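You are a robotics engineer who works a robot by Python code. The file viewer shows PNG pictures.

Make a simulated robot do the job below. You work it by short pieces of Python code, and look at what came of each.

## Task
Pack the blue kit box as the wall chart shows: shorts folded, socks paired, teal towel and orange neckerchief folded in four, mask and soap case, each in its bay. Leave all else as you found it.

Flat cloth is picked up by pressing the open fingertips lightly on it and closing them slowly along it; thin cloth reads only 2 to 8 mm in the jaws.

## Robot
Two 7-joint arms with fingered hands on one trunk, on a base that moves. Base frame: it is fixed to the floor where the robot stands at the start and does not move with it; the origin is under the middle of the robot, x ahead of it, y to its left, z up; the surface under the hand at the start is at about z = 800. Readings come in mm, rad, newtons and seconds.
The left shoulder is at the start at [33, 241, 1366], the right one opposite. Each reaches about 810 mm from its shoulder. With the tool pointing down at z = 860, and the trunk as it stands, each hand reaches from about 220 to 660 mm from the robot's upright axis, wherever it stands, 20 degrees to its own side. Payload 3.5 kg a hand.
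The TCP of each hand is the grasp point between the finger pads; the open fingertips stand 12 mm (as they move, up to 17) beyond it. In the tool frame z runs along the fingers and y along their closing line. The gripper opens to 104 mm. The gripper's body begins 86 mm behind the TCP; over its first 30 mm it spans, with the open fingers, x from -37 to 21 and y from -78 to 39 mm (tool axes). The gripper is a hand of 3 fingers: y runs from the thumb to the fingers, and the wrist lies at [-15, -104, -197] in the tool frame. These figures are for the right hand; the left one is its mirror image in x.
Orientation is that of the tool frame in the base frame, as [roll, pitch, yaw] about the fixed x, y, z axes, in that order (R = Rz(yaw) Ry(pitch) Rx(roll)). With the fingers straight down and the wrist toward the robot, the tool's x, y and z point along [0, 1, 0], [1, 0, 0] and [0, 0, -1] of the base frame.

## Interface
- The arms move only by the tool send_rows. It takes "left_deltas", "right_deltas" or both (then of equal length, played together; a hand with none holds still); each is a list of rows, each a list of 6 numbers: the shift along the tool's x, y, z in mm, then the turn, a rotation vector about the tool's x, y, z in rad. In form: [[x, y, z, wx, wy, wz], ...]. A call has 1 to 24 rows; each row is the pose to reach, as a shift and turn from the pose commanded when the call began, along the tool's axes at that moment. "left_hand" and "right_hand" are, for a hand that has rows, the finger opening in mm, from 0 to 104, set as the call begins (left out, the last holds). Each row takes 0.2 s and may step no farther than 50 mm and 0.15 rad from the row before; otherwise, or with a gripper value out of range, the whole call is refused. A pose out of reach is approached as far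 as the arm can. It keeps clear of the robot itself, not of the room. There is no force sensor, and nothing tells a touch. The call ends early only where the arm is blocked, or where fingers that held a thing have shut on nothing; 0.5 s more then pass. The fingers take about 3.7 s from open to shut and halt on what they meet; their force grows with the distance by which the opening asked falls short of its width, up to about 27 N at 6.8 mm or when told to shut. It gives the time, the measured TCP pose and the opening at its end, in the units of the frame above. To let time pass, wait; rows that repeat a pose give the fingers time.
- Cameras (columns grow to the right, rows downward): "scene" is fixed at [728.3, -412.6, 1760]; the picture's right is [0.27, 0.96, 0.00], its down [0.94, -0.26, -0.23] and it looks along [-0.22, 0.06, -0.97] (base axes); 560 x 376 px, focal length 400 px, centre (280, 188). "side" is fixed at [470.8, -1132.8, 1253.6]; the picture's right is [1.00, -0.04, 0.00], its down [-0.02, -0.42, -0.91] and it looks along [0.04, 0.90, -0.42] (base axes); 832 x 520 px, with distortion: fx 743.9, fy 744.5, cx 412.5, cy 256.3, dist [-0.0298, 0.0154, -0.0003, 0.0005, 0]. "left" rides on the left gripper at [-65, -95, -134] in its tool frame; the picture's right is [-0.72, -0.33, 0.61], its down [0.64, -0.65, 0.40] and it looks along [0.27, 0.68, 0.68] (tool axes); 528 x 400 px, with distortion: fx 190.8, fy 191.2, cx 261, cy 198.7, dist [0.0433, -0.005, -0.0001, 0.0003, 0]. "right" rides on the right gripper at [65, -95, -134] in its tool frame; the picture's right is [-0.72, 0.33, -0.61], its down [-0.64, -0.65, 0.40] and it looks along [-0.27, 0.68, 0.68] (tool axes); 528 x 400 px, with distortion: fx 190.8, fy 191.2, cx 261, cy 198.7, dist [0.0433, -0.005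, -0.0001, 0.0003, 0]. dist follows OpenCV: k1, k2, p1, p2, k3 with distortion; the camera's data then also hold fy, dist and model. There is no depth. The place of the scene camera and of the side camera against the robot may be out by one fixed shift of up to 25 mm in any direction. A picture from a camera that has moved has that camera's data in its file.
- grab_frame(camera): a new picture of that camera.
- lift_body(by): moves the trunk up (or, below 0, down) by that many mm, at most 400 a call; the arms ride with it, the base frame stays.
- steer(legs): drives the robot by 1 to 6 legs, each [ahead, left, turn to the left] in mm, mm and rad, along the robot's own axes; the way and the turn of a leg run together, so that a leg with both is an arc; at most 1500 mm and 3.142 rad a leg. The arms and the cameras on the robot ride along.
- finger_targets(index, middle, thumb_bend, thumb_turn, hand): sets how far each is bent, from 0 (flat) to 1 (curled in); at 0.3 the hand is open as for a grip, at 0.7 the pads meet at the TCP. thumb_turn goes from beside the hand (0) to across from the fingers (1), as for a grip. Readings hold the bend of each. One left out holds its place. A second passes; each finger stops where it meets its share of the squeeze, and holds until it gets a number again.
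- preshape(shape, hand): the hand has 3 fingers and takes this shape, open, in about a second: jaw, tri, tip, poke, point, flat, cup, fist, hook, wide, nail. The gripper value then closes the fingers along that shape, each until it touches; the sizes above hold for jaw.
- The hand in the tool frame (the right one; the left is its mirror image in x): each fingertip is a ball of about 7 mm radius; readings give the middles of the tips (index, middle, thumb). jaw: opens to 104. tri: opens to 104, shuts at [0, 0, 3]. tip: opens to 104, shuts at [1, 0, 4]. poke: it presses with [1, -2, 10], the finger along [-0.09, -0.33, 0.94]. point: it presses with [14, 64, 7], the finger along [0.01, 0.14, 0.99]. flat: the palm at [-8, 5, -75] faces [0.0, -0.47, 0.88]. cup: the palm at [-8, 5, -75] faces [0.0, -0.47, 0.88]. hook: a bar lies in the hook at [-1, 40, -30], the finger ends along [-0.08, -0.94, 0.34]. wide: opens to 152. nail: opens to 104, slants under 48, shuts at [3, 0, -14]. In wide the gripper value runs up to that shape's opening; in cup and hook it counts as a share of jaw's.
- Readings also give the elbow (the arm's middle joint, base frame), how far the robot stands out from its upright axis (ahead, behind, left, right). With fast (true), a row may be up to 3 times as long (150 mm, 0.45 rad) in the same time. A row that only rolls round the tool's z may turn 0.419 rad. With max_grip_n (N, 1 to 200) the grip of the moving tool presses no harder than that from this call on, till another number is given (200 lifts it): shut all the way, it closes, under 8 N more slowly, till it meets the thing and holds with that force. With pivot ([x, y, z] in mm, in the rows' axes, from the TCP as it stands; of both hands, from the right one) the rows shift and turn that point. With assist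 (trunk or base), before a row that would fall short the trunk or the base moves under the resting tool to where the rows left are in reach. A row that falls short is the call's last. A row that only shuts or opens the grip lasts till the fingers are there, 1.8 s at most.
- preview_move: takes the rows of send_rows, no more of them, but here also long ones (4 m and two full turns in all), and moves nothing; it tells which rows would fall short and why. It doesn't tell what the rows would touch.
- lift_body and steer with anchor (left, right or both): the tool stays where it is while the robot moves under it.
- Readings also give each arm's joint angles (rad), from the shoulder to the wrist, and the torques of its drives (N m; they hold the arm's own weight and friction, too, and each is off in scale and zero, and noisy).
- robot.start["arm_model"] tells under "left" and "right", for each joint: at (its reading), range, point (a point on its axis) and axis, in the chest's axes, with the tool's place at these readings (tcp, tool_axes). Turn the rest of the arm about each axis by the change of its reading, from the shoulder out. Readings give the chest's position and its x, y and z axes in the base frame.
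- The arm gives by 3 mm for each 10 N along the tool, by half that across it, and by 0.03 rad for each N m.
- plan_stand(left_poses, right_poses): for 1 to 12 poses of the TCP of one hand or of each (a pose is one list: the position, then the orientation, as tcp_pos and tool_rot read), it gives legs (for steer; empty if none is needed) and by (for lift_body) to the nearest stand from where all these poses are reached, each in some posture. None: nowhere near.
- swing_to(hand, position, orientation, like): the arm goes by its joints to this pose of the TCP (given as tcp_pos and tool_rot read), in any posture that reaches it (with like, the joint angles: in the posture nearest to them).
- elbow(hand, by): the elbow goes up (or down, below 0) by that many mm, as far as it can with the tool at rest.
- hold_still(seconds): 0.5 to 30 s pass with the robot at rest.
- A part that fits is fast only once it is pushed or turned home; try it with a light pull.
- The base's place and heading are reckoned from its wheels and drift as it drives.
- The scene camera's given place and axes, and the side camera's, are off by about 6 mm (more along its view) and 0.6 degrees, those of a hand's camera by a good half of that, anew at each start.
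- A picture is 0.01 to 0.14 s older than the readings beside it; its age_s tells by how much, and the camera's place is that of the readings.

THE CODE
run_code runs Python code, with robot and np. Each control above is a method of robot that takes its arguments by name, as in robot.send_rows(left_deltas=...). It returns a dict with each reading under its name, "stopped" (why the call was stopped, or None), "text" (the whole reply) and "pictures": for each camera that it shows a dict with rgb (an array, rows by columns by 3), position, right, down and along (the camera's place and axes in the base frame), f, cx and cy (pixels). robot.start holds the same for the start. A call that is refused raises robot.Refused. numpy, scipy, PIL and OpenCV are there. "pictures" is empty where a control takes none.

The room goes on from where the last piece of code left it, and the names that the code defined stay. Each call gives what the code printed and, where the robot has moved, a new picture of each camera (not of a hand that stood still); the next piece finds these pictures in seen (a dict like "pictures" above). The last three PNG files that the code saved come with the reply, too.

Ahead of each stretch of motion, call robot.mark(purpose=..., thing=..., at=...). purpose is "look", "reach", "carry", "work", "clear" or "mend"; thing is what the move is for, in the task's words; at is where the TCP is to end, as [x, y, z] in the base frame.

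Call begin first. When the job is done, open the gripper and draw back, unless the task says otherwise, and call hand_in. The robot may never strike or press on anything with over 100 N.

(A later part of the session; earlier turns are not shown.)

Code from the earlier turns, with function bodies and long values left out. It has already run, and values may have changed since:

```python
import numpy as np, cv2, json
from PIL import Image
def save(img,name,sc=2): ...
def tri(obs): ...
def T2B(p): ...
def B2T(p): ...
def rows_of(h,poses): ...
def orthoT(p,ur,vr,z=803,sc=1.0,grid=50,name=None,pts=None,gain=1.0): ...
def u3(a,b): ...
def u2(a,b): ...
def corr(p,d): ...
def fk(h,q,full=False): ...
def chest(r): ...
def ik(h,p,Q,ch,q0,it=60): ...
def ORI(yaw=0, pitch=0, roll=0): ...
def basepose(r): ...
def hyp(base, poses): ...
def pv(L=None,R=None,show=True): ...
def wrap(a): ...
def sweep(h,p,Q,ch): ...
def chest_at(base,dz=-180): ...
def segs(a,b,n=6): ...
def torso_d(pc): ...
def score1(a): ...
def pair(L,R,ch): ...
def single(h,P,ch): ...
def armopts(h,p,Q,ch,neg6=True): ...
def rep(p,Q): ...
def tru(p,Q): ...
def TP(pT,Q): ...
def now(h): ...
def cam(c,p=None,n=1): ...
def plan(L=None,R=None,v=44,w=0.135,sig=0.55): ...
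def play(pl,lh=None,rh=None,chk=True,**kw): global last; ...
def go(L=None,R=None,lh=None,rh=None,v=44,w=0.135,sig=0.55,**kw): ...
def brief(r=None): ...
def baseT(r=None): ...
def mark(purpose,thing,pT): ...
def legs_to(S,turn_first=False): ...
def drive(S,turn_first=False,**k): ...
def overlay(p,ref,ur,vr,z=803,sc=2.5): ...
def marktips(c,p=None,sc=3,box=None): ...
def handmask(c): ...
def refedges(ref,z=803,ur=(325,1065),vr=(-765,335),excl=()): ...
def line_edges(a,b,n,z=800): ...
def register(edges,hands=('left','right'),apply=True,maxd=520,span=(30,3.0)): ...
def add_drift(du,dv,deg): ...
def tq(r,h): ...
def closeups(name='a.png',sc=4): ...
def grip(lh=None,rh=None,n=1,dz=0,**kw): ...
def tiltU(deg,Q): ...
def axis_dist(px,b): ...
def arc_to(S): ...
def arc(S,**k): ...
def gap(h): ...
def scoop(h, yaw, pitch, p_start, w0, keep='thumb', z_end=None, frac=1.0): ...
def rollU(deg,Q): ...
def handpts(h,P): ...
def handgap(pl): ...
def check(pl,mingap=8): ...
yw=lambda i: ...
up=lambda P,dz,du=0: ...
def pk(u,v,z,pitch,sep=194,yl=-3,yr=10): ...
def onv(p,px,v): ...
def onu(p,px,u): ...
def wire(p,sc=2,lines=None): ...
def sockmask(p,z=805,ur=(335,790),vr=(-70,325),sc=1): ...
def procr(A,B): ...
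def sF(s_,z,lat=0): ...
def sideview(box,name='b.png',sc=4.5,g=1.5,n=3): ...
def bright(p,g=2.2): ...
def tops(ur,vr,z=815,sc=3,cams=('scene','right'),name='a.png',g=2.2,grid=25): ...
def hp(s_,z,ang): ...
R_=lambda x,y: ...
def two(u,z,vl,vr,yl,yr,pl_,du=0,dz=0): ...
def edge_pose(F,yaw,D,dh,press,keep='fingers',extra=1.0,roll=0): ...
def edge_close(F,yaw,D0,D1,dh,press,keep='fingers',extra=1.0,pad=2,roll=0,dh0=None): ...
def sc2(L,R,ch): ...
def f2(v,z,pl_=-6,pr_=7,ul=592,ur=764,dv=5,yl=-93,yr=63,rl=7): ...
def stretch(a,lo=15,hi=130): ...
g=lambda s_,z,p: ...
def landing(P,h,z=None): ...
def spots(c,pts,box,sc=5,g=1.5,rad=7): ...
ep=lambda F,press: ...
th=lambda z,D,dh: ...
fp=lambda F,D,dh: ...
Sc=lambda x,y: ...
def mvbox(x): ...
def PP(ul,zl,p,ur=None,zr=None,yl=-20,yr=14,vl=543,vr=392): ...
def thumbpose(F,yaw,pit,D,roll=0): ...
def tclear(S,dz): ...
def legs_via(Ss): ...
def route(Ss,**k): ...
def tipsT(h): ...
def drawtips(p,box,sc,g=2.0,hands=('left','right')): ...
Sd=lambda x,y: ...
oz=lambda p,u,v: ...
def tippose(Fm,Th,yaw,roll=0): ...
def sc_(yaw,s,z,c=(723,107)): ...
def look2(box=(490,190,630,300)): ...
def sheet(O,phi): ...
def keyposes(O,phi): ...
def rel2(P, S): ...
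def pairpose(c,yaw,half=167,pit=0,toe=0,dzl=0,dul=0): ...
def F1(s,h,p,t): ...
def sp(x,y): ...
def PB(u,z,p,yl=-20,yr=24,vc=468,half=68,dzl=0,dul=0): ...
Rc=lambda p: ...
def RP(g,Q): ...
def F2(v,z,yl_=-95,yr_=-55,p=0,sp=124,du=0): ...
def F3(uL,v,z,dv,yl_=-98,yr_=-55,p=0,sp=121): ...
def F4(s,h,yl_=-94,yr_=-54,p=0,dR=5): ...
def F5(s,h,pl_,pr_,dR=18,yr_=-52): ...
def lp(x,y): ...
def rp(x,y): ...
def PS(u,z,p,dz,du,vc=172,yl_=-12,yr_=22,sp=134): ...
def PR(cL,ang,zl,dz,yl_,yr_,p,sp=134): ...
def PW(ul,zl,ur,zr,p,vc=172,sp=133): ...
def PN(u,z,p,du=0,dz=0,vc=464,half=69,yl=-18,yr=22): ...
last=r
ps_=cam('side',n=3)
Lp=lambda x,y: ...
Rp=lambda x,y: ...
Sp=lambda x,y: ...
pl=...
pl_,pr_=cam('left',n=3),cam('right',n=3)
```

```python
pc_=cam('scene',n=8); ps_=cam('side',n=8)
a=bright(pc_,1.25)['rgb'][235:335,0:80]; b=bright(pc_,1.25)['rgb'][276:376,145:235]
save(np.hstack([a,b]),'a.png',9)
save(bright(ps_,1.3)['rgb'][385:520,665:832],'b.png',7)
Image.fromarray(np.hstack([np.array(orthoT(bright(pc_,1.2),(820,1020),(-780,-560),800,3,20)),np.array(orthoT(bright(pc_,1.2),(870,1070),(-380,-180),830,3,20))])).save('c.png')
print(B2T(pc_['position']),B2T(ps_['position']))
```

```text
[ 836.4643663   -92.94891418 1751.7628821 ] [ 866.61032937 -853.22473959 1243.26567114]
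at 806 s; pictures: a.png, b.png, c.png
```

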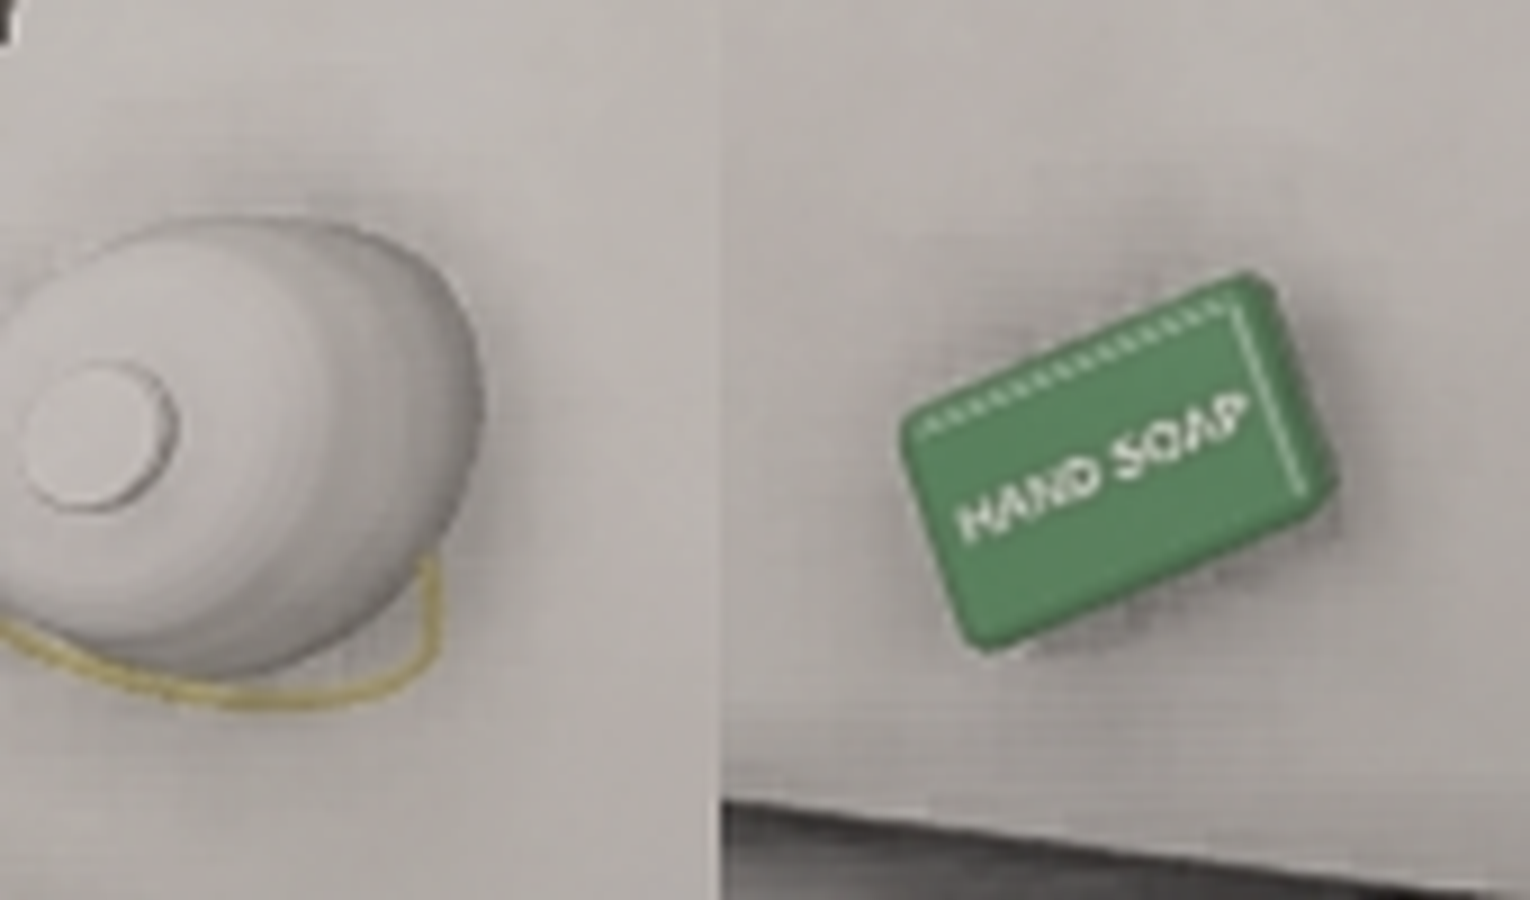

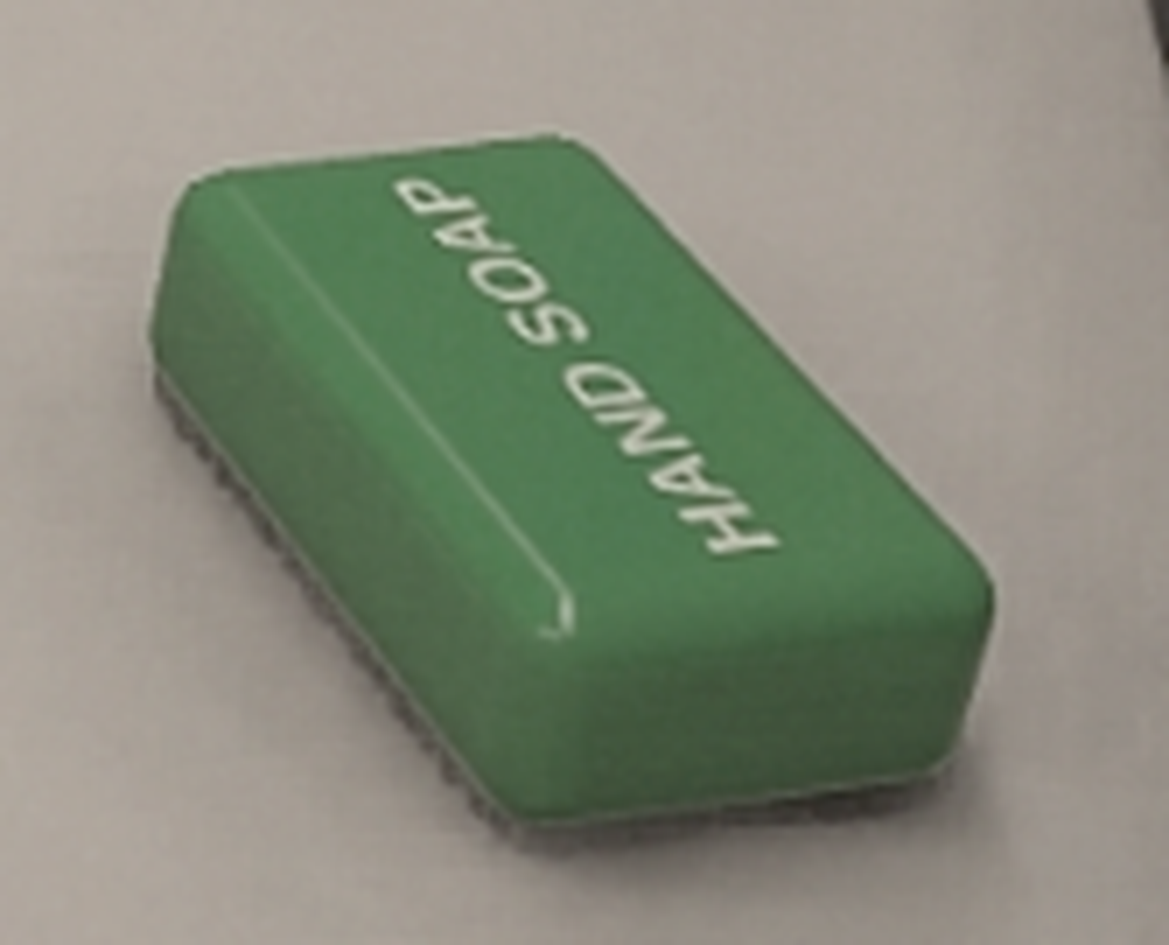

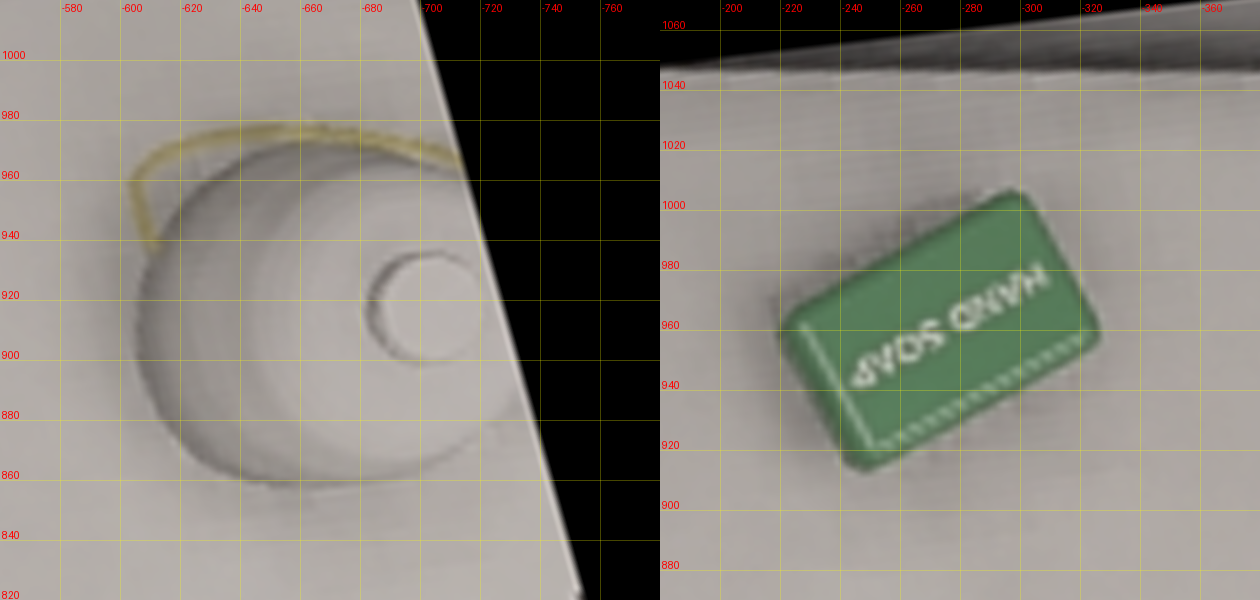

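```python
print({k:v for k,v in last.items() if k not in('pictures','text')}.keys())
print(last['text'][:1800])
```

```text
dict_keys(['stopped', 'time_s', 'left_tcp_pos', 'left_tool_rot', 'left_grip_width', 'left_shape', 'left_bend', 'left_fingertips', 'left_joint angles', 'left_joint torques', 'left_elbow', 'right_tcp_pos', 'right_tool_rot', 'right_grip_width', 'right_shape', 'right_bend', 'right_fingertips', 'right_joint angles', 'right_joint torques', 'right_elbow', "left joints allow a turn about the tool's z of", "right joints allow a turn about the tool's z of", 'trunk travel left (down, up)', 'robot x, y, heading', 'stands out', 'chest position', 'chest axes'])
time_s: 806.0
left_tcp_pos: [892.9, 216.4, 939.5]
left_tool_rot: [3.0, 0.002, 0.864]
left_grip_width: 55.7
left_shape: jaw
left_bend: [0.48, 0.48, 0.49, 1.0]
left_fingertips: [[-6.6, 35.2, 3.7], [11.1, 34.8, 3.4], [0.4, -36.3, 3.0]]
left_joint angles: [1.323, 0.738, -1.288, 1.595, 0.913, -0.895, 0.559]
left_joint torques: [14.03, 1.12, 6.25, 1.84, -0.31, 0.5, 0.0]
left_elbow: [661.0, 554.0, 1120.0]
right_tcp_pos: [843.6, 68.3, 944.2]
right_tool_rot: [3.002, 0.002, 1.562]
right_grip_width: 60.8
right_shape: jaw
right_bend: [0.46, 0.46, 0.48, 1.0]
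right_fingertips: [[5.3, 39.8, 3.9], [-10.9, 38.5, 4.4], [-0.9, -39.7, 3.6]]
right_joint angles: [1.183, 0.122, -1.045, 1.361, 0.449, -1.239, 0.712]
right_joint torques: [10.32, -1.19, 5.49, 2.36, -0.36, 0.36, 0.0]
right_elbow: [488.0, -100.0, 1065.0]
left joints allow a turn about the tool's z of: [1.396, -2.269]
right joints allow a turn about the tool's z of: [1.222, -1.396]
trunk travel left (down, up): [-298.0, 456.0]
robot x, y, heading: [246.3, 243.4, -0.323]
stands out: [690.0, 240.0, 500.0, 320.0]
chest position: [292.2, 230.8, 1204.0]
chest axes: [[0.941, -0.313, -0.1289], [0.3156, 0.9489, -0.0001], [0.1224, -0.0406, 0.9917]]
at 806 s; pictures: none, as the robot has not moved
```

```python
import itertools,time
t0=time.time()
def best(h,poses,Ss,dzs,n=6):
    out=[]
    for S in Ss:
        for dz in dzs:
            tc=tclear(S,dz)
            if min(tc)<22: continue
            ch=chest_at(S,dz)
            for nm,P in poses:
                s,q=single(h,P,ch)
                if s>0: out.append((s,S,dz,nm,tc,q))
    out.sort(key=lambda a:-a[0])
    for o in out[:n]: print(o)
    return out
print('soap left pick')
o1=best('left',[((p,r_o),TP([960,-274,820],ORI(30,p,r_o))) for p in (0,8,15) for r_o in(0,)],[(u,v,hd) for (u,hd) in((145,0),(138,-10),(132,-20),(128,-30),(126,-40)) for v in(-620,-560,-500,-440)],(-200,-230,-250),10)
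print(time.time()-t0)
```

```text
soap left pick
(127, (126, -560, -40), -250, (0, 0), (60, 839), array([ 0.61,  1.14, -0.11,  1.02,  0.59, -1.19,  0.84]))
(127, (126, -500, -40), -230, (0, 0), (67, 779), array([ 0.71,  1.01, -0.18,  1.04,  0.44, -1.25,  0.92]))
(127, (126, -500, -40), -250, (0, 0), (60, 780), array([ 0.75,  1.12, -0.33,  1.1 ,  0.58, -1.26,  1.  ]))
(127, (126, -440, -40), -230, (0, 0), (67, 720), array([ 0.86,  0.98, -0.42,  1.07,  0.46, -1.3 ,  1.07]))
(127, (126, -440, -40), -250, (0, 0), (60, 721), array([ 0.9 ,  1.05, -0.5 ,  1.12,  0.53, -1.33,  1.1 ]))
(118, (126, -560, -40), -230, (0, 0), (67, 838), array([ 0.62,  1.  ,  0.08,  0.96,  0.4 , -1.2 ,  0.72]))
(116, (126, -440, -40), -200, (0, 0), (82, 719), array([ 0.79,  0.71,  0.05,  0.96,  0.06, -1.27,  0.83]))
(111, (128, -620, -30), -250, (8, 0), (52, 889), array([ 0.84,  0.99, -0.28,  0.97,  0.4 , -1.07,  0.81]))
(111, (128, -560, -30), -230, (8, 0), (60, 829), array([ 0.86,  0.85, -0.29,  1.  ,  0.25, -1.13,  0.89]))
(111, (128, -560, -30), -250, (8, 0), (52, 830), array([ 0.91,  0.96, -0.45,  1.06,  0.37, -1.16,  0.97]))
0.08601665496826172
at 806 s; pictures: none, as the robot has not moved
```

```python
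def single2(h,P,ch,allq=False):
    a=armopts(h,*P,ch)
    if a is None: return -999,None,None
    n=len(a['q']); pT=B2T(a['pts'][:,:10].reshape(-1,3)).reshape(n,10,3); rad=a['rad'][:10]+12
    wall=(855-pT[...,1]-rad).min(1)
    over=(pT[...,0]>349-rad)&(pT[...,1]>340-rad)
    rim=np.where(over,pT[...,2]-rad-887,999).min(1)
    s=np.minimum(score1(a),np.minimum(wall,rim)*1.5); i=np.argmax(s)
    return round(s[i]),a['q'][i].round(2),(B2T(a['el'][i]).round(),round(wall[i]),round(rim[i]))
def best2(h,poses,Ss,dzs,n=8):
    out=[]
    for S in Ss:
        for dz in dzs:
            tc=tclear(S,dz)
            if min(tc)<22: continue
            ch=chest_at(S,dz)
            for nm,P in poses:
                s,q,e=single2(h,P,ch)
                if s>0: out.append((s,S,dz,nm,tc,q,e))
    out.sort(key=lambda a:-a[0])
    for o in out[:n]: print(o)
    return out
SS=[(u,v,hd) for (u,hd) in((140,0),(130,20),(126,30),(126,45),(126,60),(126,75)) for v in(240,300,350,400,450)]
print('right mask place')
o2=best2('right',[((y,r_o),TP([600,760,832],ORI(y,0,r_o))) for y in (0,15,30) for r_o in(0,20,35)],SS,(-100,-140,-180),14)
print('left soap place')
o3=best2('left',[((y,p),TP([440,760,824],ORI(y,p,0))) for y in (0,) for p in(0,8,15)],SS,(-60,-100,-140,-180),14)
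print('left mask place')
o4=best2('left',[((y,p),TP([600,760,832],ORI(y,p,0))) for y in (0,) for p in(0,8)],SS,(-60,-100,-140,-180),6)
```

```text
right mask place
(105, (126, 400, 45), -140, (30, 0), (118, 78), array([ 1.34,  0.27, -1.71,  1.32,  0.61, -1.22,  1.61]), (array([ 578.,  433., 1120.]), 92, 70))
(105, (126, 400, 45), -180, (30, 0), (92, 64), array([ 1.66,  0.25, -2.03,  1.45,  0.86, -1.14,  1.81]), (array([ 595.,  454., 1157.]), 92, 70))
(105, (126, 450, 45), -100, (30, 0), (148, 98), array([ 1.42,  0.32, -2.03,  1.42,  0.64, -1.08,  1.86]), (array([ 587.,  466., 1181.]), 92, 70))
(105, (126, 450, 45), -140, (30, 0), (118, 78), array([ 1.54,  0.37, -2.03,  1.56,  0.69, -1.15,  1.87]), (array([ 605.,  464., 1169.]), 92, 70))
(105, (126, 450, 45), -180, (30, 0), (92, 64), array([ 1.66,  0.41, -2.02,  1.69,  0.76, -1.22,  1.87]), (array([ 619.,  463., 1157.]), 92, 70))
(105, (126, 300, 60), -140, (30, 0), (125, 86), array([ 1.53,  0.3 , -2.03,  1.14,  0.9 , -1.05,  1.77]), (array([ 570.,  452., 1166.]), 92, 70))
(105, (126, 300, 60), -180, (30, 0), (100, 74), array([ 1.66,  0.36, -2.03,  1.29,  0.93, -1.13,  1.79]), (array([ 589.,  451., 1155.]), 92, 70))
(105, (126, 350, 60), -100, (30, 0), (154, 105), array([ 1.41,  0.41, -2.  ,  1.27,  0.73, -1.07,  1.86]), (array([ 585.,  465., 1181.]), 92, 70))
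(105, (126, 350, 60), -140, (30, 0), (125, 86), array([ 1.53,  0.47, -2.01,  1.43,  0.77, -1.15,  1.88]), (array([ 605.,  464., 1169.]), 92, 70))
(105, (126, 350, 60), -180, (30, 0), (100, 74), array([ 1.65,  0.52, -2.01,  1.56,  0.82, -1.21,  1.88]), (array([ 621.,  463., 1156.]), 92, 70))
(105, (126, 400, 60), -100, (30, 0), (154, 105), array([ 1.38,  0.57, -1.96,  1.52,  0.61, -1.15,  1.93]), (array([ 614.,  475., 1180.]), 92, 70))
(105, (126, 400, 60), -140, (30, 0), (125, 86), array([ 1.5 ,  0.63, -1.97,  1.66,  0.66, -1.23,  1.94]), (array([ 631.,  474., 1166.]), 92, 70))
(105, (126, 400, 60), -180, (30, 0), (100, 74), array([ 1.63,  0.68, -1.98,  1.78,  0.72, -1.29,  1.93]), (array([ 644.,  473., 1152.]), 92, 70))
(105, (126, 450, 60), -100, (30, 0), (154, 105), array([ 1.4 ,  0.7 , -2.02,  1.72,  0.53, -1.19,  2.03]), (array([ 634.,  491., 1188.]), 92, 70))
left soap place
(17, (140, 240, 0), -60, (0, 0), (167, 130), array([-0.55,  0.77,  0.37,  1.65,  1.1 , -0.65, -0.35]), (array([  87.,  695., 1120.]), 11, 62))
(17, (140, 300, 0), -60, (0, 0), (167, 110), array([-0.51,  0.56,  0.39,  1.83,  0.83, -0.8 , -0.25]), (array([  72.,  706., 1082.]), 11, 62))
(17, (140, 300, 0), -100, (0, 0), (133, 83), array([-0.7 ,  0.8 ,  0.39,  1.98,  0.83, -0.69,  0.06]), (array([  70.,  762., 1105.]), 11, 62))
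(17, (140, 350, 0), -60, (0, 0), (167, 105), array([-0.46,  0.36,  0.39,  1.96,  0.65, -0.92, -0.26]), (array([  68.,  703., 1053.]), 11, 62))
(17, (140, 350, 0), -100, (0, 0), (133, 77), array([-0.58,  0.55,  0.38,  2.11,  0.66, -0.9 , -0.01]), (array([  59.,  754., 1052.]), 11, 62))
(17, (140, 400, 0), -60, (0, 0), (167, 105), array([-0.43,  0.15,  0.38,  2.06,  0.49, -1.01, -0.31]), (array([  69.,  694., 1033.]), 11, 62))
(17, (140, 400, 0), -100, (0, 0), (133, 77), array([-0.46,  0.21,  0.39,  2.21,  0.51, -1.1 , -0.2 ]), (array([  64.,  712., 1003.]), 11, 62))
(17, (140, 400, 0), -140, (0, 0), (100, 54), array([-0.54,  0.42,  0.37,  2.35,  0.53, -1.11,  0.05]), (array([ 58., 770., 995.]), 11, 62))
(17, (140, 450, 0), -60, (0, 0), (167, 105), array([-0.38, -0.12,  0.39,  2.12,  0.34, -1.07, -0.46]), (array([  80.,  662., 1024.]), 11, 62))
(17, (140, 450, 0), -100, (0, 0), (133, 77), array([-0.4 , -0.06,  0.37,  2.28,  0.34, -1.18, -0.35]), (array([ 75., 679., 987.]), 11, 62))
(17, (140, 450, 0), -140, (0, 0), (100, 54), array([-0.4 ,  0.  ,  0.37,  2.43,  0.36, -1.3 , -0.25]), (array([ 76., 699., 950.]), 11, 62))
(17, (130, 240, 20), -60, (0, 0), (173, 132), array([ 0.23,  0.25,  0.36,  1.43,  0.62, -1.19, -0.8 ]), (array([ 132.,  581., 1024.]), 11, 62))
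(17, (130, 240, 20), -100, (0, 0), (140, 107), array([ 0.23,  0.24,  0.39,  1.59,  0.6 , -1.33, -0.74]), (array([135., 582., 982.]), 11, 62))
(17, (130, 240, 20), -140, (0, 0), (109, 87), array([ 0.24,  0.3 ,  0.37,  1.73,  0.65, -1.42, -0.63]), (array([130., 599., 946.]), 11, 59))
left mask place
(18, (140, 240, 0), -60, (0, 0), (167, 130), array([ 0.23,  0.51,  0.36,  1.21,  0.74, -1.01, -0.58]), (array([ 255.,  634., 1056.]), 12, 70))
(18, (140, 240, 0), -60, (0, 8), (167, 130), array([ 0.14,  0.5 ,  0.39,  1.26,  0.88, -0.87, -0.67]), (array([ 231.,  631., 1049.]), 12, 54))
(18, (140, 240, 0), -100, (0, 0), (133, 106), array([ 0.19,  0.57,  0.37,  1.39,  0.76, -1.11, -0.46]), (array([ 246.,  647., 1020.]), 12, 70))
(18, (140, 240, 0), -100, (0, 8), (133, 106), array([ 0.07,  0.6 ,  0.35,  1.43,  0.91, -0.91, -0.49]), (array([ 216.,  655., 1022.]), 12, 54))
(18, (140, 240, 0), -140, (0, 0), (100, 86), array([ 0.17,  0.63,  0.38,  1.53,  0.8 , -1.19, -0.36]), (array([242., 664., 990.]), 12, 51))
(18, (140, 240, 0), -140, (0, 8), (100, 86), array([ 0.03,  0.67,  0.38,  1.57,  0.92, -0.98, -0.37]), (array([210., 672., 993.]), 12, 54))
at 806 s; pictures: none, as the robot has not moved
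```

```python
res=[]
for (u,hd) in((140,0),(134,-10),(130,-20),(128,-30)):
  for v in (-560,-500,-440,-380):
    for dz in (-200,-230,-260):
        S=(u,v,hd); tc=tclear(S,dz)
        if min(tc)<22: continue
        ch=chest_at(S,dz)
        sl=[(single(('left'),TP([960,-274,820],ORI(30,p,r_o)),ch)[0],p,r_o) for p in(0,8,15) for r_o in (0,10)]
        sr=[(single(('right'),TP([915,-662,832],ORI(y,p,r_o)),ch)[0],y,p,r_o) for y in(0,-20,-45,-70,-90) for p in(0,8) for r_o in (0,12,25)]
        res.append((min(max(sl)[0],max(sr)[0]),S,dz,tc,[a for a in sorted(sl)[::-1] if a[0]>10][:4],[a for a in sorted(sr)[::-1] if a[0]>10][:5]))
res.sort(key=lambda a:-a[0])
for a in res[:10]: print(a)
print('place')
res=[]
for (u,hd) in((126,30),(120,45),(120,60)):
  for v in (280,320,360,400):
    for dz in (-100,-140,-180):
        S=(u,v,hd); tc=tclear(S,dz); ch=chest_at(S,dz)
        sl=[(single2('left',TP([440,760,824],ORI(0,p,r_o)),ch)[0],p,r_o) for p in(8,15) for r_o in (0,10)]
        sr=[(single2('right',TP([600,760,836],ORI(y,0,r_o)),ch)[0],y,r_o) for y in(0,15,25) for r_o in (0,12,25)]
        res.append((min(max(sl)[0],max(sr)[0]),S,dz,tc,[a for a in sorted(sl)[::-1] if a[0]>10][:4],[a for a in sorted(sr)[::-1] if a[0]>10][:9]))
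res.sort(key=lambda a:-a[0])
for a in res[:14]: print(a)
```

```text
(-999, (140, -560, 0), -200, (58, 800), [], [(18, -20, 8, 25)])
(-999, (140, -560, 0), -230, (41, 799), [], [(62, -20, 8, 25), (32, -45, 8, 25), (17, -20, 8, 12), (15, -20, 0, 25), (12, 0, 8, 12)])
(-999, (140, -560, 0), -260, (29, 798), [], [(98, -20, 8, 25), (70, -45, 8, 25), (53, -20, 8, 12), (52, -20, 0, 25), (48, 0, 8, 12)])
(-999, (140, -500, 0), -200, (58, 741), [], [(36, -20, 8, 25), (29, -45, 8, 25)])
(-999, (140, -500, 0), -230, (41, 740), [], [(81, -20, 8, 25), (73, -45, 8, 25), (48, -20, 8, 12), (46, -45, 0, 25), (31, -20, 0, 25)])
(-999, (140, -500, 0), -260, (29, 739), [], [(98, -20, 8, 25), (98, -45, 8, 25), (85, -20, 8, 12), (83, -45, 0, 25), (68, -20, 0, 25)])
(-999, (140, -440, 0), -200, (58, 682), [], [(50, -45, 8, 25), (36, -20, 8, 25), (21, -45, 0, 25), (19, -20, 8, 12)])
(-999, (140, -440, 0), -230, (41, 681), [], [(95, -45, 8, 25), (80, -20, 8, 25), (63, -45, 0, 25), (61, -20, 8, 12), (36, 0, 8, 0)])
(-999, (140, -440, 0), -260, (29, 679), [], [(100, -45, 0, 25), (98, -20, 8, 25), (98, -20, 8, 12), (98, -45, 8, 25), (72, 0, 8, 0)])
(-999, (140, -380, 0), -200, (58, 624), [], [(53, -45, 8, 25), (18, -45, 0, 25), (17, -20, 8, 25), (12, -20, 8, 12)])
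place
(68, (126, 360, 30), -180, (86, 57), [(68, 8, 10), (42, 15, 10), (16, 15, 0), (16, 8, 0)], [(74, 25, 25), (69, 15, 25), (49, 25, 12), (48, 0, 25), (35, 15, 12)])
(68, (126, 400, 30), -100, (144, 92), [(68, 8, 10), (42, 15, 10), (16, 15, 0), (16, 8, 0)], [(74, 25, 25), (70, 15, 25), (56, 25, 12), (56, 0, 25), (43, 15, 12), (11, 0, 12)])
(68, (126, 400, 30), -140, (113, 71), [(68, 8, 10), (42, 15, 10), (16, 15, 0), (16, 8, 0)], [(74, 25, 25), (74, 15, 25), (71, 25, 12), (69, 0, 25), (61, 15, 12), (40, 25, 0), (37, 0, 12), (21, 15, 0)])
(68, (120, 280, 45), -180, (97, 73), [(68, 8, 10), (42, 15, 10), (16, 15, 0), (16, 8, 0)], [(74, 25, 25), (74, 15, 25), (70, 0, 25), (63, 25, 12), (39, 15, 12)])
(68, (120, 320, 45), -100, (152, 103), [(68, 8, 10), (42, 15, 10), (16, 15, 0), (16, 8, 0)], [(74, 25, 25), (74, 15, 25), (52, 0, 25), (37, 25, 12), (18, 15, 12)])
(68, (120, 320, 45), -140, (123, 83), [(68, 8, 10), (42, 15, 10), (16, 15, 0), (16, 8, 0)], [(84, 25, 12), (77, 15, 12), (74, 25, 25), (74, 15, 25), (74, 0, 25), (35, 0, 12), (34, 25, 0)])
(68, (120, 320, 45), -180, (97, 70), [(68, 8, 10), (42, 15, 10), (16, 15, 0), (16, 8, 0)], [(93, 25, 12), (86, 15, 12), (75, 25, 0), (74, 25, 25), (74, 15, 25), (74, 0, 25), (72, 0, 12), (56, 15, 0)])
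(68, (120, 360, 45), -100, (152, 103), [(68, 8, 10), (42, 15, 10), (16, 15, 0), (16, 8, 0)], [(93, 25, 12), (86, 15, 12), (74, 25, 25), (74, 15, 25), (74, 0, 25), (72, 25, 0), (72, 0, 12), (38, 15, 0)])
(68, (120, 360, 45), -140, (123, 83), [(68, 8, 10), (42, 15, 10), (16, 15, 0), (16, 8, 0)], [(100, 25, 12), (96, 15, 12), (87, 25, 0), (84, 0, 12), (78, 15, 0), (74, 25, 25), (74, 15, 25), (74, 0, 25), (41, 0, 0)])
(68, (120, 360, 45), -180, (97, 70), [(68, 8, 10), (42, 15, 10), (16, 15, 0), (16, 8, 0)], [(100, 25, 12), (100, 15, 12), (94, 25, 0), (91, 0, 12), (86, 15, 0), (74, 25, 25), (74, 15, 25), (74, 0, 25), (63, 0, 0)])
(68, (120, 400, 45), -100, (152, 103), [(68, 8, 10), (42, 15, 10), (16, 15, 0), (16, 8, 0)], [(100, 25, 12), (100, 15, 12), (95, 25, 0), (92, 0, 12), (88, 15, 0), (74, 25, 25), (74, 15, 25), (74, 0, 25), (63, 0, 0)])
(68, (120, 400, 45), -140, (123, 83), [(68, 8, 10), (42, 15, 10), (16, 15, 0), (16, 8, 0)], [(103, 25, 0), (100, 25, 12), (100, 15, 12), (100, 0, 12), (96, 15, 0), (74, 25, 25), (74, 15, 25), (74, 0, 25), (63, 0, 0)])
(68, (120, 400, 45), -180, (97, 70), [(68, 8, 10), (42, 15, 10), (16, 15, 0), (16, 8, 0)], [(109, 25, 0), (102, 15, 0), (100, 25, 12), (100, 15, 12), (100, 0, 12), (74, 25, 25), (74, 15, 25), (74, 0, 25), (63, 0, 0)])
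(68, (120, 280, 60), -100, (158, 112), [(68, 8, 10), (42, 15, 10), (16, 15, 0), (16, 8, 0)], [(100, 25, 12), (92, 15, 12), (74, 25, 25), (74, 15, 25), (74, 0, 25), (43, 25, 0), (40, 0, 12)])
at 806 s; pictures: none, as the robot has not moved
```

```python
print('soap')
o=best('left',[((p,r_o),TP([960,-274,820],ORI(30,p,r_o))) for p,r_o in((8,10),(10,8))],[(u,v,hd) for (u,hd) in((130,-20),(126,-30),(122,-40),(120,-45)) for v in(-560,-500,-440,-380,-320)],(-200,-230,-250),14)
print('mask')
o=best('right',[((y,p,r_o),TP([915,-662,832],ORI(y,p,r_o))) for y in(15,0,-20) for p in(0,5) for r_o in(12,)],[(u,v,hd) for (u,hd) in((135,10),(130,20),(126,30)) for v in(-560,-500,-440,-380)],(-200,-230,-250),30)
```

```text
soap
(110, (122, -560, -40), -230, (8, 10), (71, 838), array([ 0.65,  0.98, -0.08,  1.01,  0.2 , -1.22,  0.85]))
(110, (122, -560, -40), -250, (8, 10), (63, 839), array([ 0.66,  1.09, -0.21,  1.07,  0.33, -1.26,  0.92]))
(110, (122, -500, -40), -230, (8, 10), (71, 780), array([ 0.76,  0.92, -0.21,  1.05,  0.15, -1.32,  0.94]))
(110, (122, -500, -40), -250, (8, 10), (63, 781), array([ 0.8 ,  1.03, -0.37,  1.11,  0.29, -1.35,  1.01]))
(110, (122, -440, -40), -230, (8, 10), (71, 721), array([ 0.89,  0.85, -0.37,  1.03,  0.11, -1.39,  1.02]))
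(110, (122, -440, -40), -250, (8, 10), (63, 722), array([ 0.95,  0.95, -0.54,  1.09,  0.26, -1.43,  1.09]))
(110, (122, -380, -40), -230, (8, 10), (71, 663), array([ 1.  ,  0.72, -0.44,  0.95,  0.03, -1.43,  1.06]))
(110, (122, -380, -40), -250, (8, 10), (63, 664), array([ 1.19,  0.9 , -0.94,  1.02,  0.4 , -1.44,  1.25]))
(110, (120, -560, -45), -200, (8, 10), (90, 842), array([ 0.52,  0.85,  0.35,  0.95, -0.04, -1.15,  0.69]))
(110, (120, -560, -45), -230, (8, 10), (76, 843), array([ 0.42,  1.03,  0.17,  1.05,  0.21, -1.22,  0.83]))
(110, (120, -560, -45), -250, (8, 10), (69, 844), array([ 0.37,  1.14,  0.09,  1.11,  0.35, -1.24,  0.9 ]))
(110, (120, -500, -45), -200, (8, 10), (90, 783), array([ 0.58,  0.83,  0.17,  1.  , -0.05, -1.24,  0.82]))
(110, (120, -500, -45), -230, (8, 10), (76, 784), array([ 0.55,  1.02, -0.06,  1.11,  0.22, -1.31,  0.97]))
(110, (120, -500, -45), -250, (8, 10), (69, 785), array([ 0.54,  1.09, -0.09,  1.16,  0.29, -1.35,  0.99]))
mask
(132, (130, -560, 20), -200, (-20, 0, 12), (68, 783), array([ 1.56,  0.68, -1.8 ,  1.04,  0.97, -0.83,  1.5 ]))
(132, (130, -560, 20), -230, (0, 0, 12), (52, 779), array([ 1.68,  0.77, -1.89,  1.09,  1.3 , -0.63,  0.98]))
(132, (130, -560, 20), -230, (-20, 0, 12), (52, 779), array([ 1.65,  0.73, -1.82,  1.15,  0.99, -0.89,  1.51]))
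(132, (130, -560, 20), -250, (15, 0, 12), (44, 777), array([ 1.7 ,  0.8 , -1.84,  1.02,  1.67, -0.62,  0.39]))
(132, (130, -560, 20), -250, (0, 0, 12), (44, 777), array([ 1.69,  0.82, -1.79,  1.15,  1.24, -0.72,  0.97]))
(132, (130, -560, 20), -250, (-20, 0, 12), (44, 777), array([ 1.72,  0.76, -1.83,  1.21,  1.01, -0.93,  1.52]))
(132, (130, -500, 20), -200, (-20, 0, 12), (68, 725), array([ 1.61,  0.8 , -1.9 ,  1.09,  1.04, -0.73,  1.45]))
(132, (130, -500, 20), -230, (0, 0, 12), (52, 721), array([ 1.68,  0.89, -1.88,  1.09,  1.4 , -0.6 ,  0.81]))
(132, (130, -500, 20), -230, (-20, 0, 12), (52, 721), array([ 1.64,  0.87, -1.8 ,  1.19,  1.01, -0.83,  1.42]))
(132, (130, -500, 20), -250, (0, 0, 12), (44, 718), array([ 1.68,  0.94, -1.77,  1.15,  1.34, -0.68,  0.81]))
(132, (130, -500, 20), -250, (-20, 0, 12), (44, 718), array([ 1.71,  0.9 , -1.82,  1.24,  1.03, -0.87,  1.42]))
(132, (130, -440, 20), -200, (-20, 0, 12), (68, 666), array([ 1.59,  0.91, -1.88,  1.08,  1.11, -0.67,  1.3 ]))
(132, (130, -440, 20), -230, (0, 0, 12), (52, 662), array([ 1.66,  0.98, -1.87,  1.05,  1.57, -0.57,  0.57]))
(132, (130, -440, 20), -230, (-20, 0, 12), (52, 662), array([ 1.63,  0.98, -1.79,  1.18,  1.07, -0.77,  1.28]))
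(132, (130, -440, 20), -250, (0, 0, 12), (44, 659), array([ 1.66,  1.03, -1.76,  1.11,  1.49, -0.65,  0.59]))
(132, (130, -440, 20), -250, (-20, 0, 12), (44, 659), array([ 1.7 ,  1.01, -1.81,  1.23,  1.09, -0.8 ,  1.28]))
(132, (130, -380, 20), -200, (-20, 0, 12), (68, 608), array([ 1.57,  1.  , -1.86,  1.01,  1.25, -0.59,  1.09]))
(132, (130, -380, 20), -230, (-20, 0, 12), (52, 604), array([ 1.61,  1.07, -1.77,  1.11,  1.19, -0.69,  1.09]))
(132, (130, -380, 20), -250, (-20, 0, 12), (44, 600), array([ 1.69,  1.1 , -1.81,  1.17,  1.2 , -0.73,  1.09]))
(132, (126, -560, 30), -200, (15, 0, 12), (74, 775), array([ 1.57,  1.04, -1.86,  1.08,  1.68, -0.49,  0.39]))
(132, (126, -560, 30), -200, (0, 0, 12), (74, 775), array([ 1.55,  1.05, -1.8 ,  1.21,  1.16, -0.6 ,  1.06]))
(132, (126, -560, 30), -200, (-20, 0, 12), (74, 775), array([ 1.59,  1.  , -1.87,  1.28,  0.91, -0.83,  1.63]))
(132, (126, -560, 30), -230, (15, 0, 12), (59, 770), array([ 1.61,  1.1 , -1.77,  1.17,  1.56, -0.58,  0.45]))
(132, (126, -560, 30), -230, (0, 0, 12), (59, 770), array([ 1.67,  1.1 , -1.86,  1.3 ,  1.18, -0.65,  1.07]))
(132, (126, -560, 30), -230, (-20, 0, 12), (59, 770), array([ 1.61,  1.06, -1.76,  1.36,  0.9 , -0.93,  1.58]))
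(132, (126, -560, 30), -250, (15, 0, 12), (51, 766), array([ 1.69,  1.13, -1.81,  1.23,  1.56, -0.62,  0.48]))
(132, (126, -560, 30), -250, (0, 0, 12), (51, 766), array([ 1.76,  1.13, -1.9 ,  1.35,  1.2 , -0.69,  1.07]))
(132, (126, -560, 30), -250, (-20, 0, 12), (51, 766), array([ 1.69,  1.09, -1.79,  1.41,  0.93, -0.96,  1.57]))
(132, (126, -500, 30), -200, (15, 0, 12), (74, 717), array([ 1.54,  1.13, -1.84,  1.03,  1.89, -0.49,  0.11]))
(132, (126, -500, 30), -200, (0, 0, 12), (74, 717), array([ 1.5 ,  1.16, -1.76,  1.19,  1.29, -0.55,  0.86]))
at 806 s; pictures: none, as the robot has not moved
```

```python
for dz in (-215,-235):
  print('dz',dz)
  for (u,hd) in((130,-20),(128,-25),(126,-30),(124,-35)):
    print(' soap',hd,[(v,single('left',TP([960,-274,820],ORI(30,8,10)),chest_at((u,v,hd),dz))[0]) for v in(-560,-500,-460,-420,-380)],tclear((u,-460,hd),dz))
  for (u,hd) in((134,5),(132,10),(130,15),(128,20)):
    print(' mask',hd,[(v,[single('right',TP([915,-662,832],ORI(y,0,12)),chest_at((u,v,hd),dz))[0] for y in(10,0,-15)]) for v in(-540,-500,-460,-420)],tclear((u,-460,hd),dz))
print(tops.__name__)
save(bright(cam('scene',n=3),1.5)['rgb'],'a.png',2)
save(bright(cam('side',n=3),1.6)['rgb'],'b.png',1.5)
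```

```text
dz -215
 soap -20 [(-560, -999), (-500, -999), (-460, -999), (-420, -999), (-380, -999)] (62, 722)
 soap -25 [(-560, 26), (-500, 21), (-460, 8), (-420, -999), (-380, -999)] (65, 726)
 soap -30 [(-560, 62), (-500, 62), (-460, 52), (-420, 34), (-380, 7)] (69, 731)
 soap -35 [(-560, 92), (-500, 98), (-460, 91), (-420, 76), (-380, 52)] (73, 736)
 mask 5 [(-540, [-999, -999, 4]), (-500, [-999, -999, 16]), (-460, [-999, -999, 21]), (-420, [-999, -999, 17])] (54, 698)
 mask 10 [(-540, [8, 38, 60]), (-500, [10, 43, 71]), (-460, [2, 39, 74]), (-420, [-999, 27, 68])] (56, 693)
 mask 15 [(-540, [60, 91, 114]), (-500, [59, 93, 123]), (-460, [49, 87, 124]), (-420, [31, 72, 115])] (59, 688)
 mask 20 [(-540, [108, 132, 132]), (-500, [104, 132, 132]), (-460, [91, 130, 132]), (-420, [70, 112, 132])] (61, 684)
dz -235
 soap -20 [(-560, 11), (-500, 2), (-460, -999), (-420, -999), (-380, -999)] (52, 722)
 soap -25 [(-560, 52), (-500, 48), (-460, 35), (-420, 13), (-380, -999)] (56, 727)
 soap -30 [(-560, 87), (-500, 88), (-460, 79), (-420, 60), (-380, 33)] (60, 732)
 soap -35 [(-560, 110), (-500, 110), (-460, 110), (-420, 102), (-380, 79)] (64, 736)
 mask 5 [(-540, [-999, 7, 28]), (-500, [-999, 14, 41]), (-460, [-999, 12, 46]), (-420, [-999, 2, 42])] (44, 696)
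 mask 10 [(-540, [33, 63, 85]), (-500, [34, 68, 97]), (-460, [27, 64, 99]), (-420, [11, 51, 93])] (46, 691)
 mask 15 [(-540, [85, 116, 132]), (-500, [83, 118, 132]), (-460, [73, 112, 132]), (-420, [55, 96, 132])] (49, 686)
 mask 20 [(-540, [132, 132, 132]), (-500, [128, 132, 132]), (-460, [115, 132, 132]), (-420, [93, 132, 132])] (52, 681)
tops
at 806 s; pictures: a.png, b.png
```

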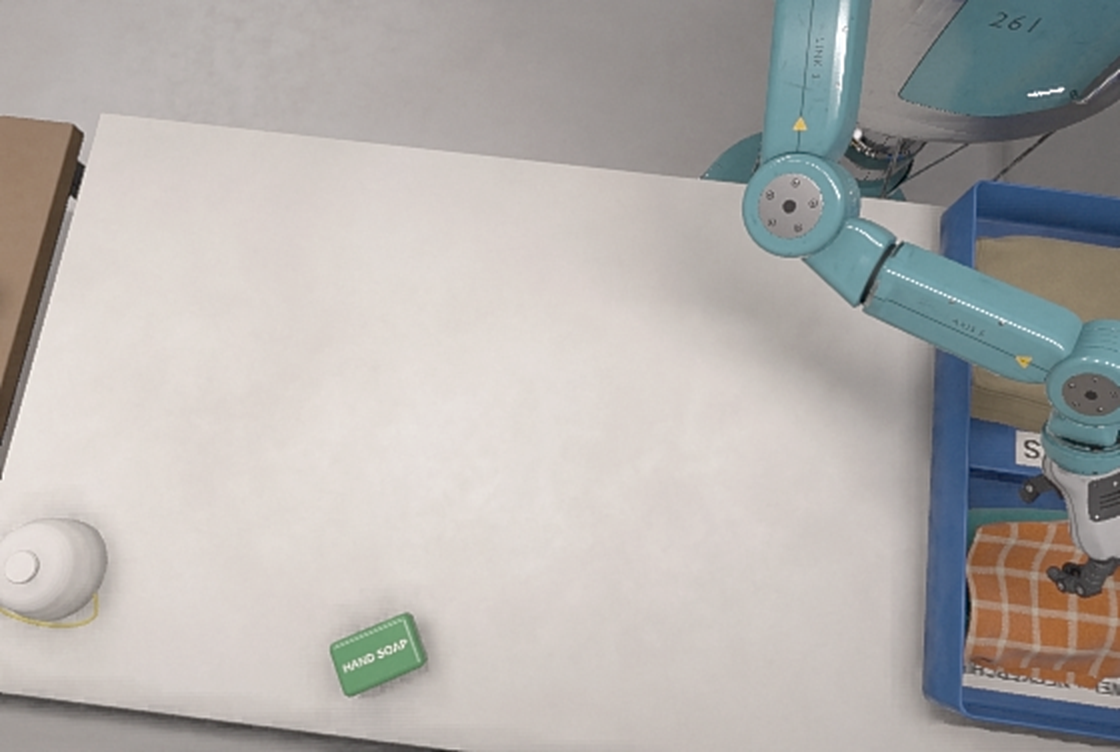

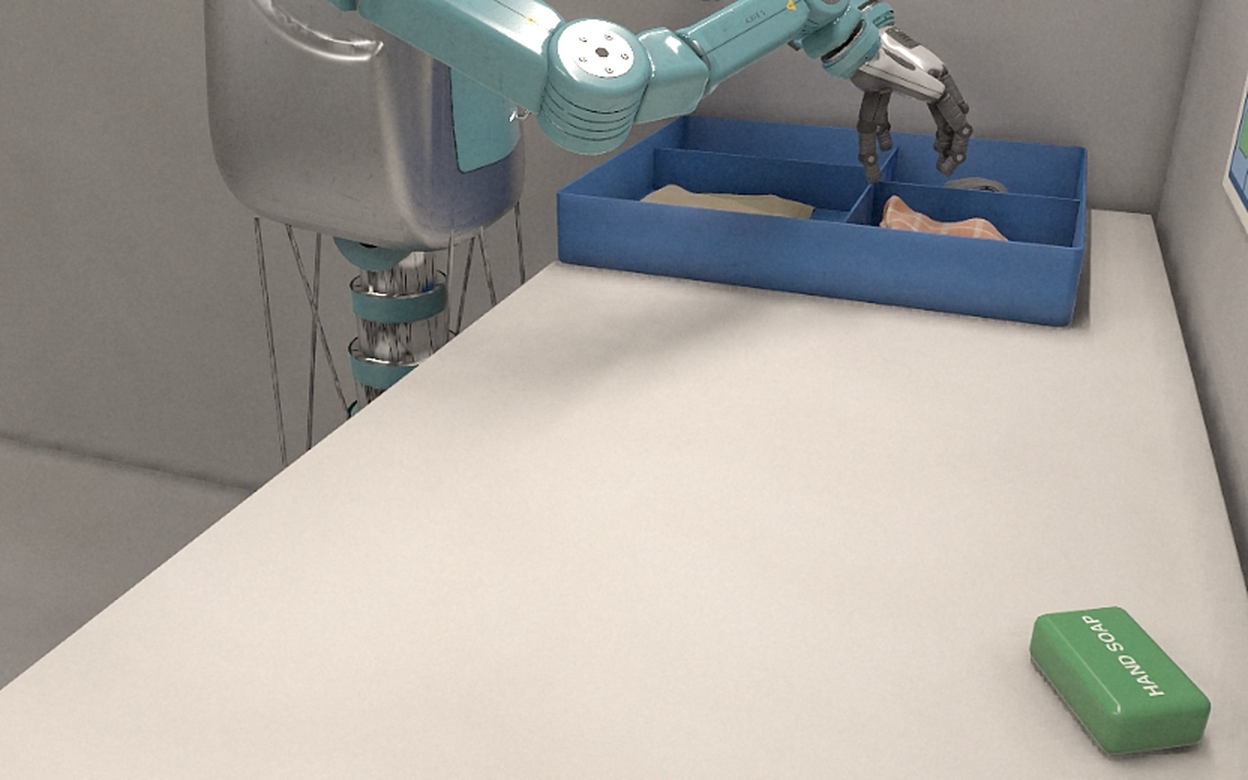

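```python
print(B2T([0,0,0]))
mark('reach','soap case',[700,630,1060])
pl=plan([TP([735,560,1000],ORI(-8,8)),TP([700,630,1062],ORI(26,10))],[TP([720,385,1005],ORI(22,8)),TP([580,385,1080],ORI(24,10))],v=[34,40],sig=0.7); print(len(pl['left']),handgap(pl).round())
play(pl,lh=88); brief()
```

```text
[0. 0. 0.]
9 [70. 69. 71. 79. 86. 76. 76. 82. 86.]
t 808.2 stopped None
  left T [ 700.4  630.7 1061.5] w 89.6 err [ 0.4  0.7 -0.5] 0.005 tipz [1060.2 1059.  1042.8] q [ 1.51  0.84 -1.21  1.9   0.72 -1.62  1.28] elbow [ 391.  789. 1170.]
  right T [ 580.6  384.9 1079.1] w 60.8 err [ 0.6 -0.1 -0.9] 0.005 tipz [1075.3 1074.5 1061.6] q [ 1.45  0.22 -1.15  2.12  0.69 -1.81  1.19] elbow [ 517.   68. 1138.]
  base [137.1 320.5   4. ] chest z 1204.0
at 808 s; pictures: scene, right, left, side
```

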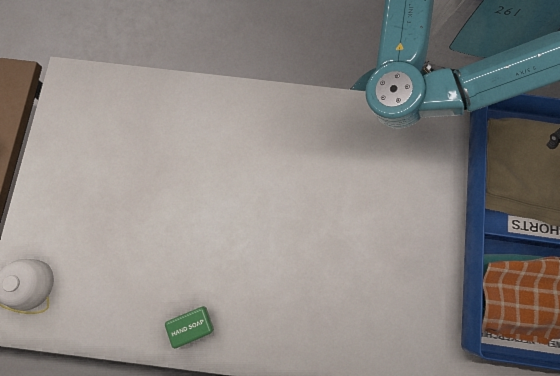

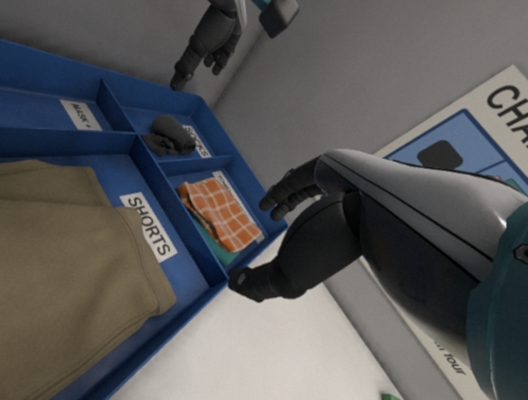

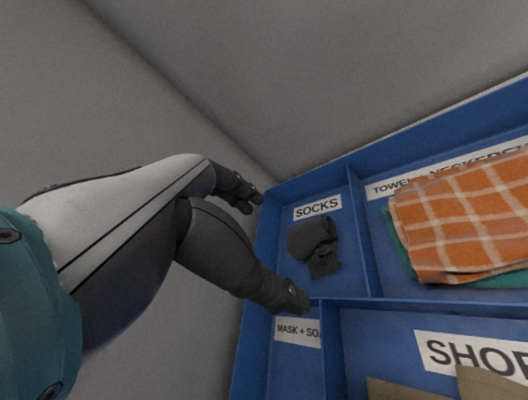

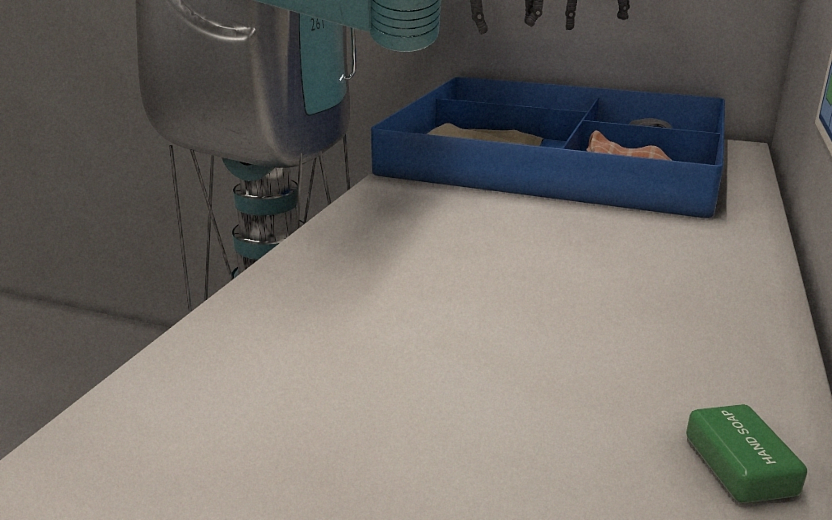

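```python
PL0,PR0=cam('left',n=6),cam('right',n=6)
save(bright(PL0,1.8)['rgb'][170:400,220:528],'a.png',4.5)
Image.fromarray(np.hstack([np.array(orthoT(bright(p_,1.8),(330,980),(600,880),868,1.8,25)) for p_ in(PL0,PR0)])).save('b.png')
mark('reach','soap case',[765,-575,1060])
S1=(124,-480,-34)
r=route([(100,-80,-15),S1]); add_drift(0,0,0.026*-38); brief(r)
```

```text
t 812.9 stopped None
  left T [ 754.2 -579.8 1061.4] w 89.6 err [0. 0. 0.] 0.0 tipz [1060.1 1058.9 1042.7] q [ 1.51  0.84 -1.21  1.9   0.72 -1.62  1.28] elbow [ 612. -264. 1170.]
  right T [ 506.5 -696.1 1079.5] w 60.8 err [0. 0. 0.] 0.0 tipz [1075.6 1074.9 1062.1] q [ 1.45  0.22 -1.15  2.12  0.69 -1.81  1.19] elbow [ 260. -905. 1138.]
  base [ 123.4 -466.8  -34.3] chest z 1204.1
at 813 s; pictures: scene, right, left, side, a.png, b.png
```

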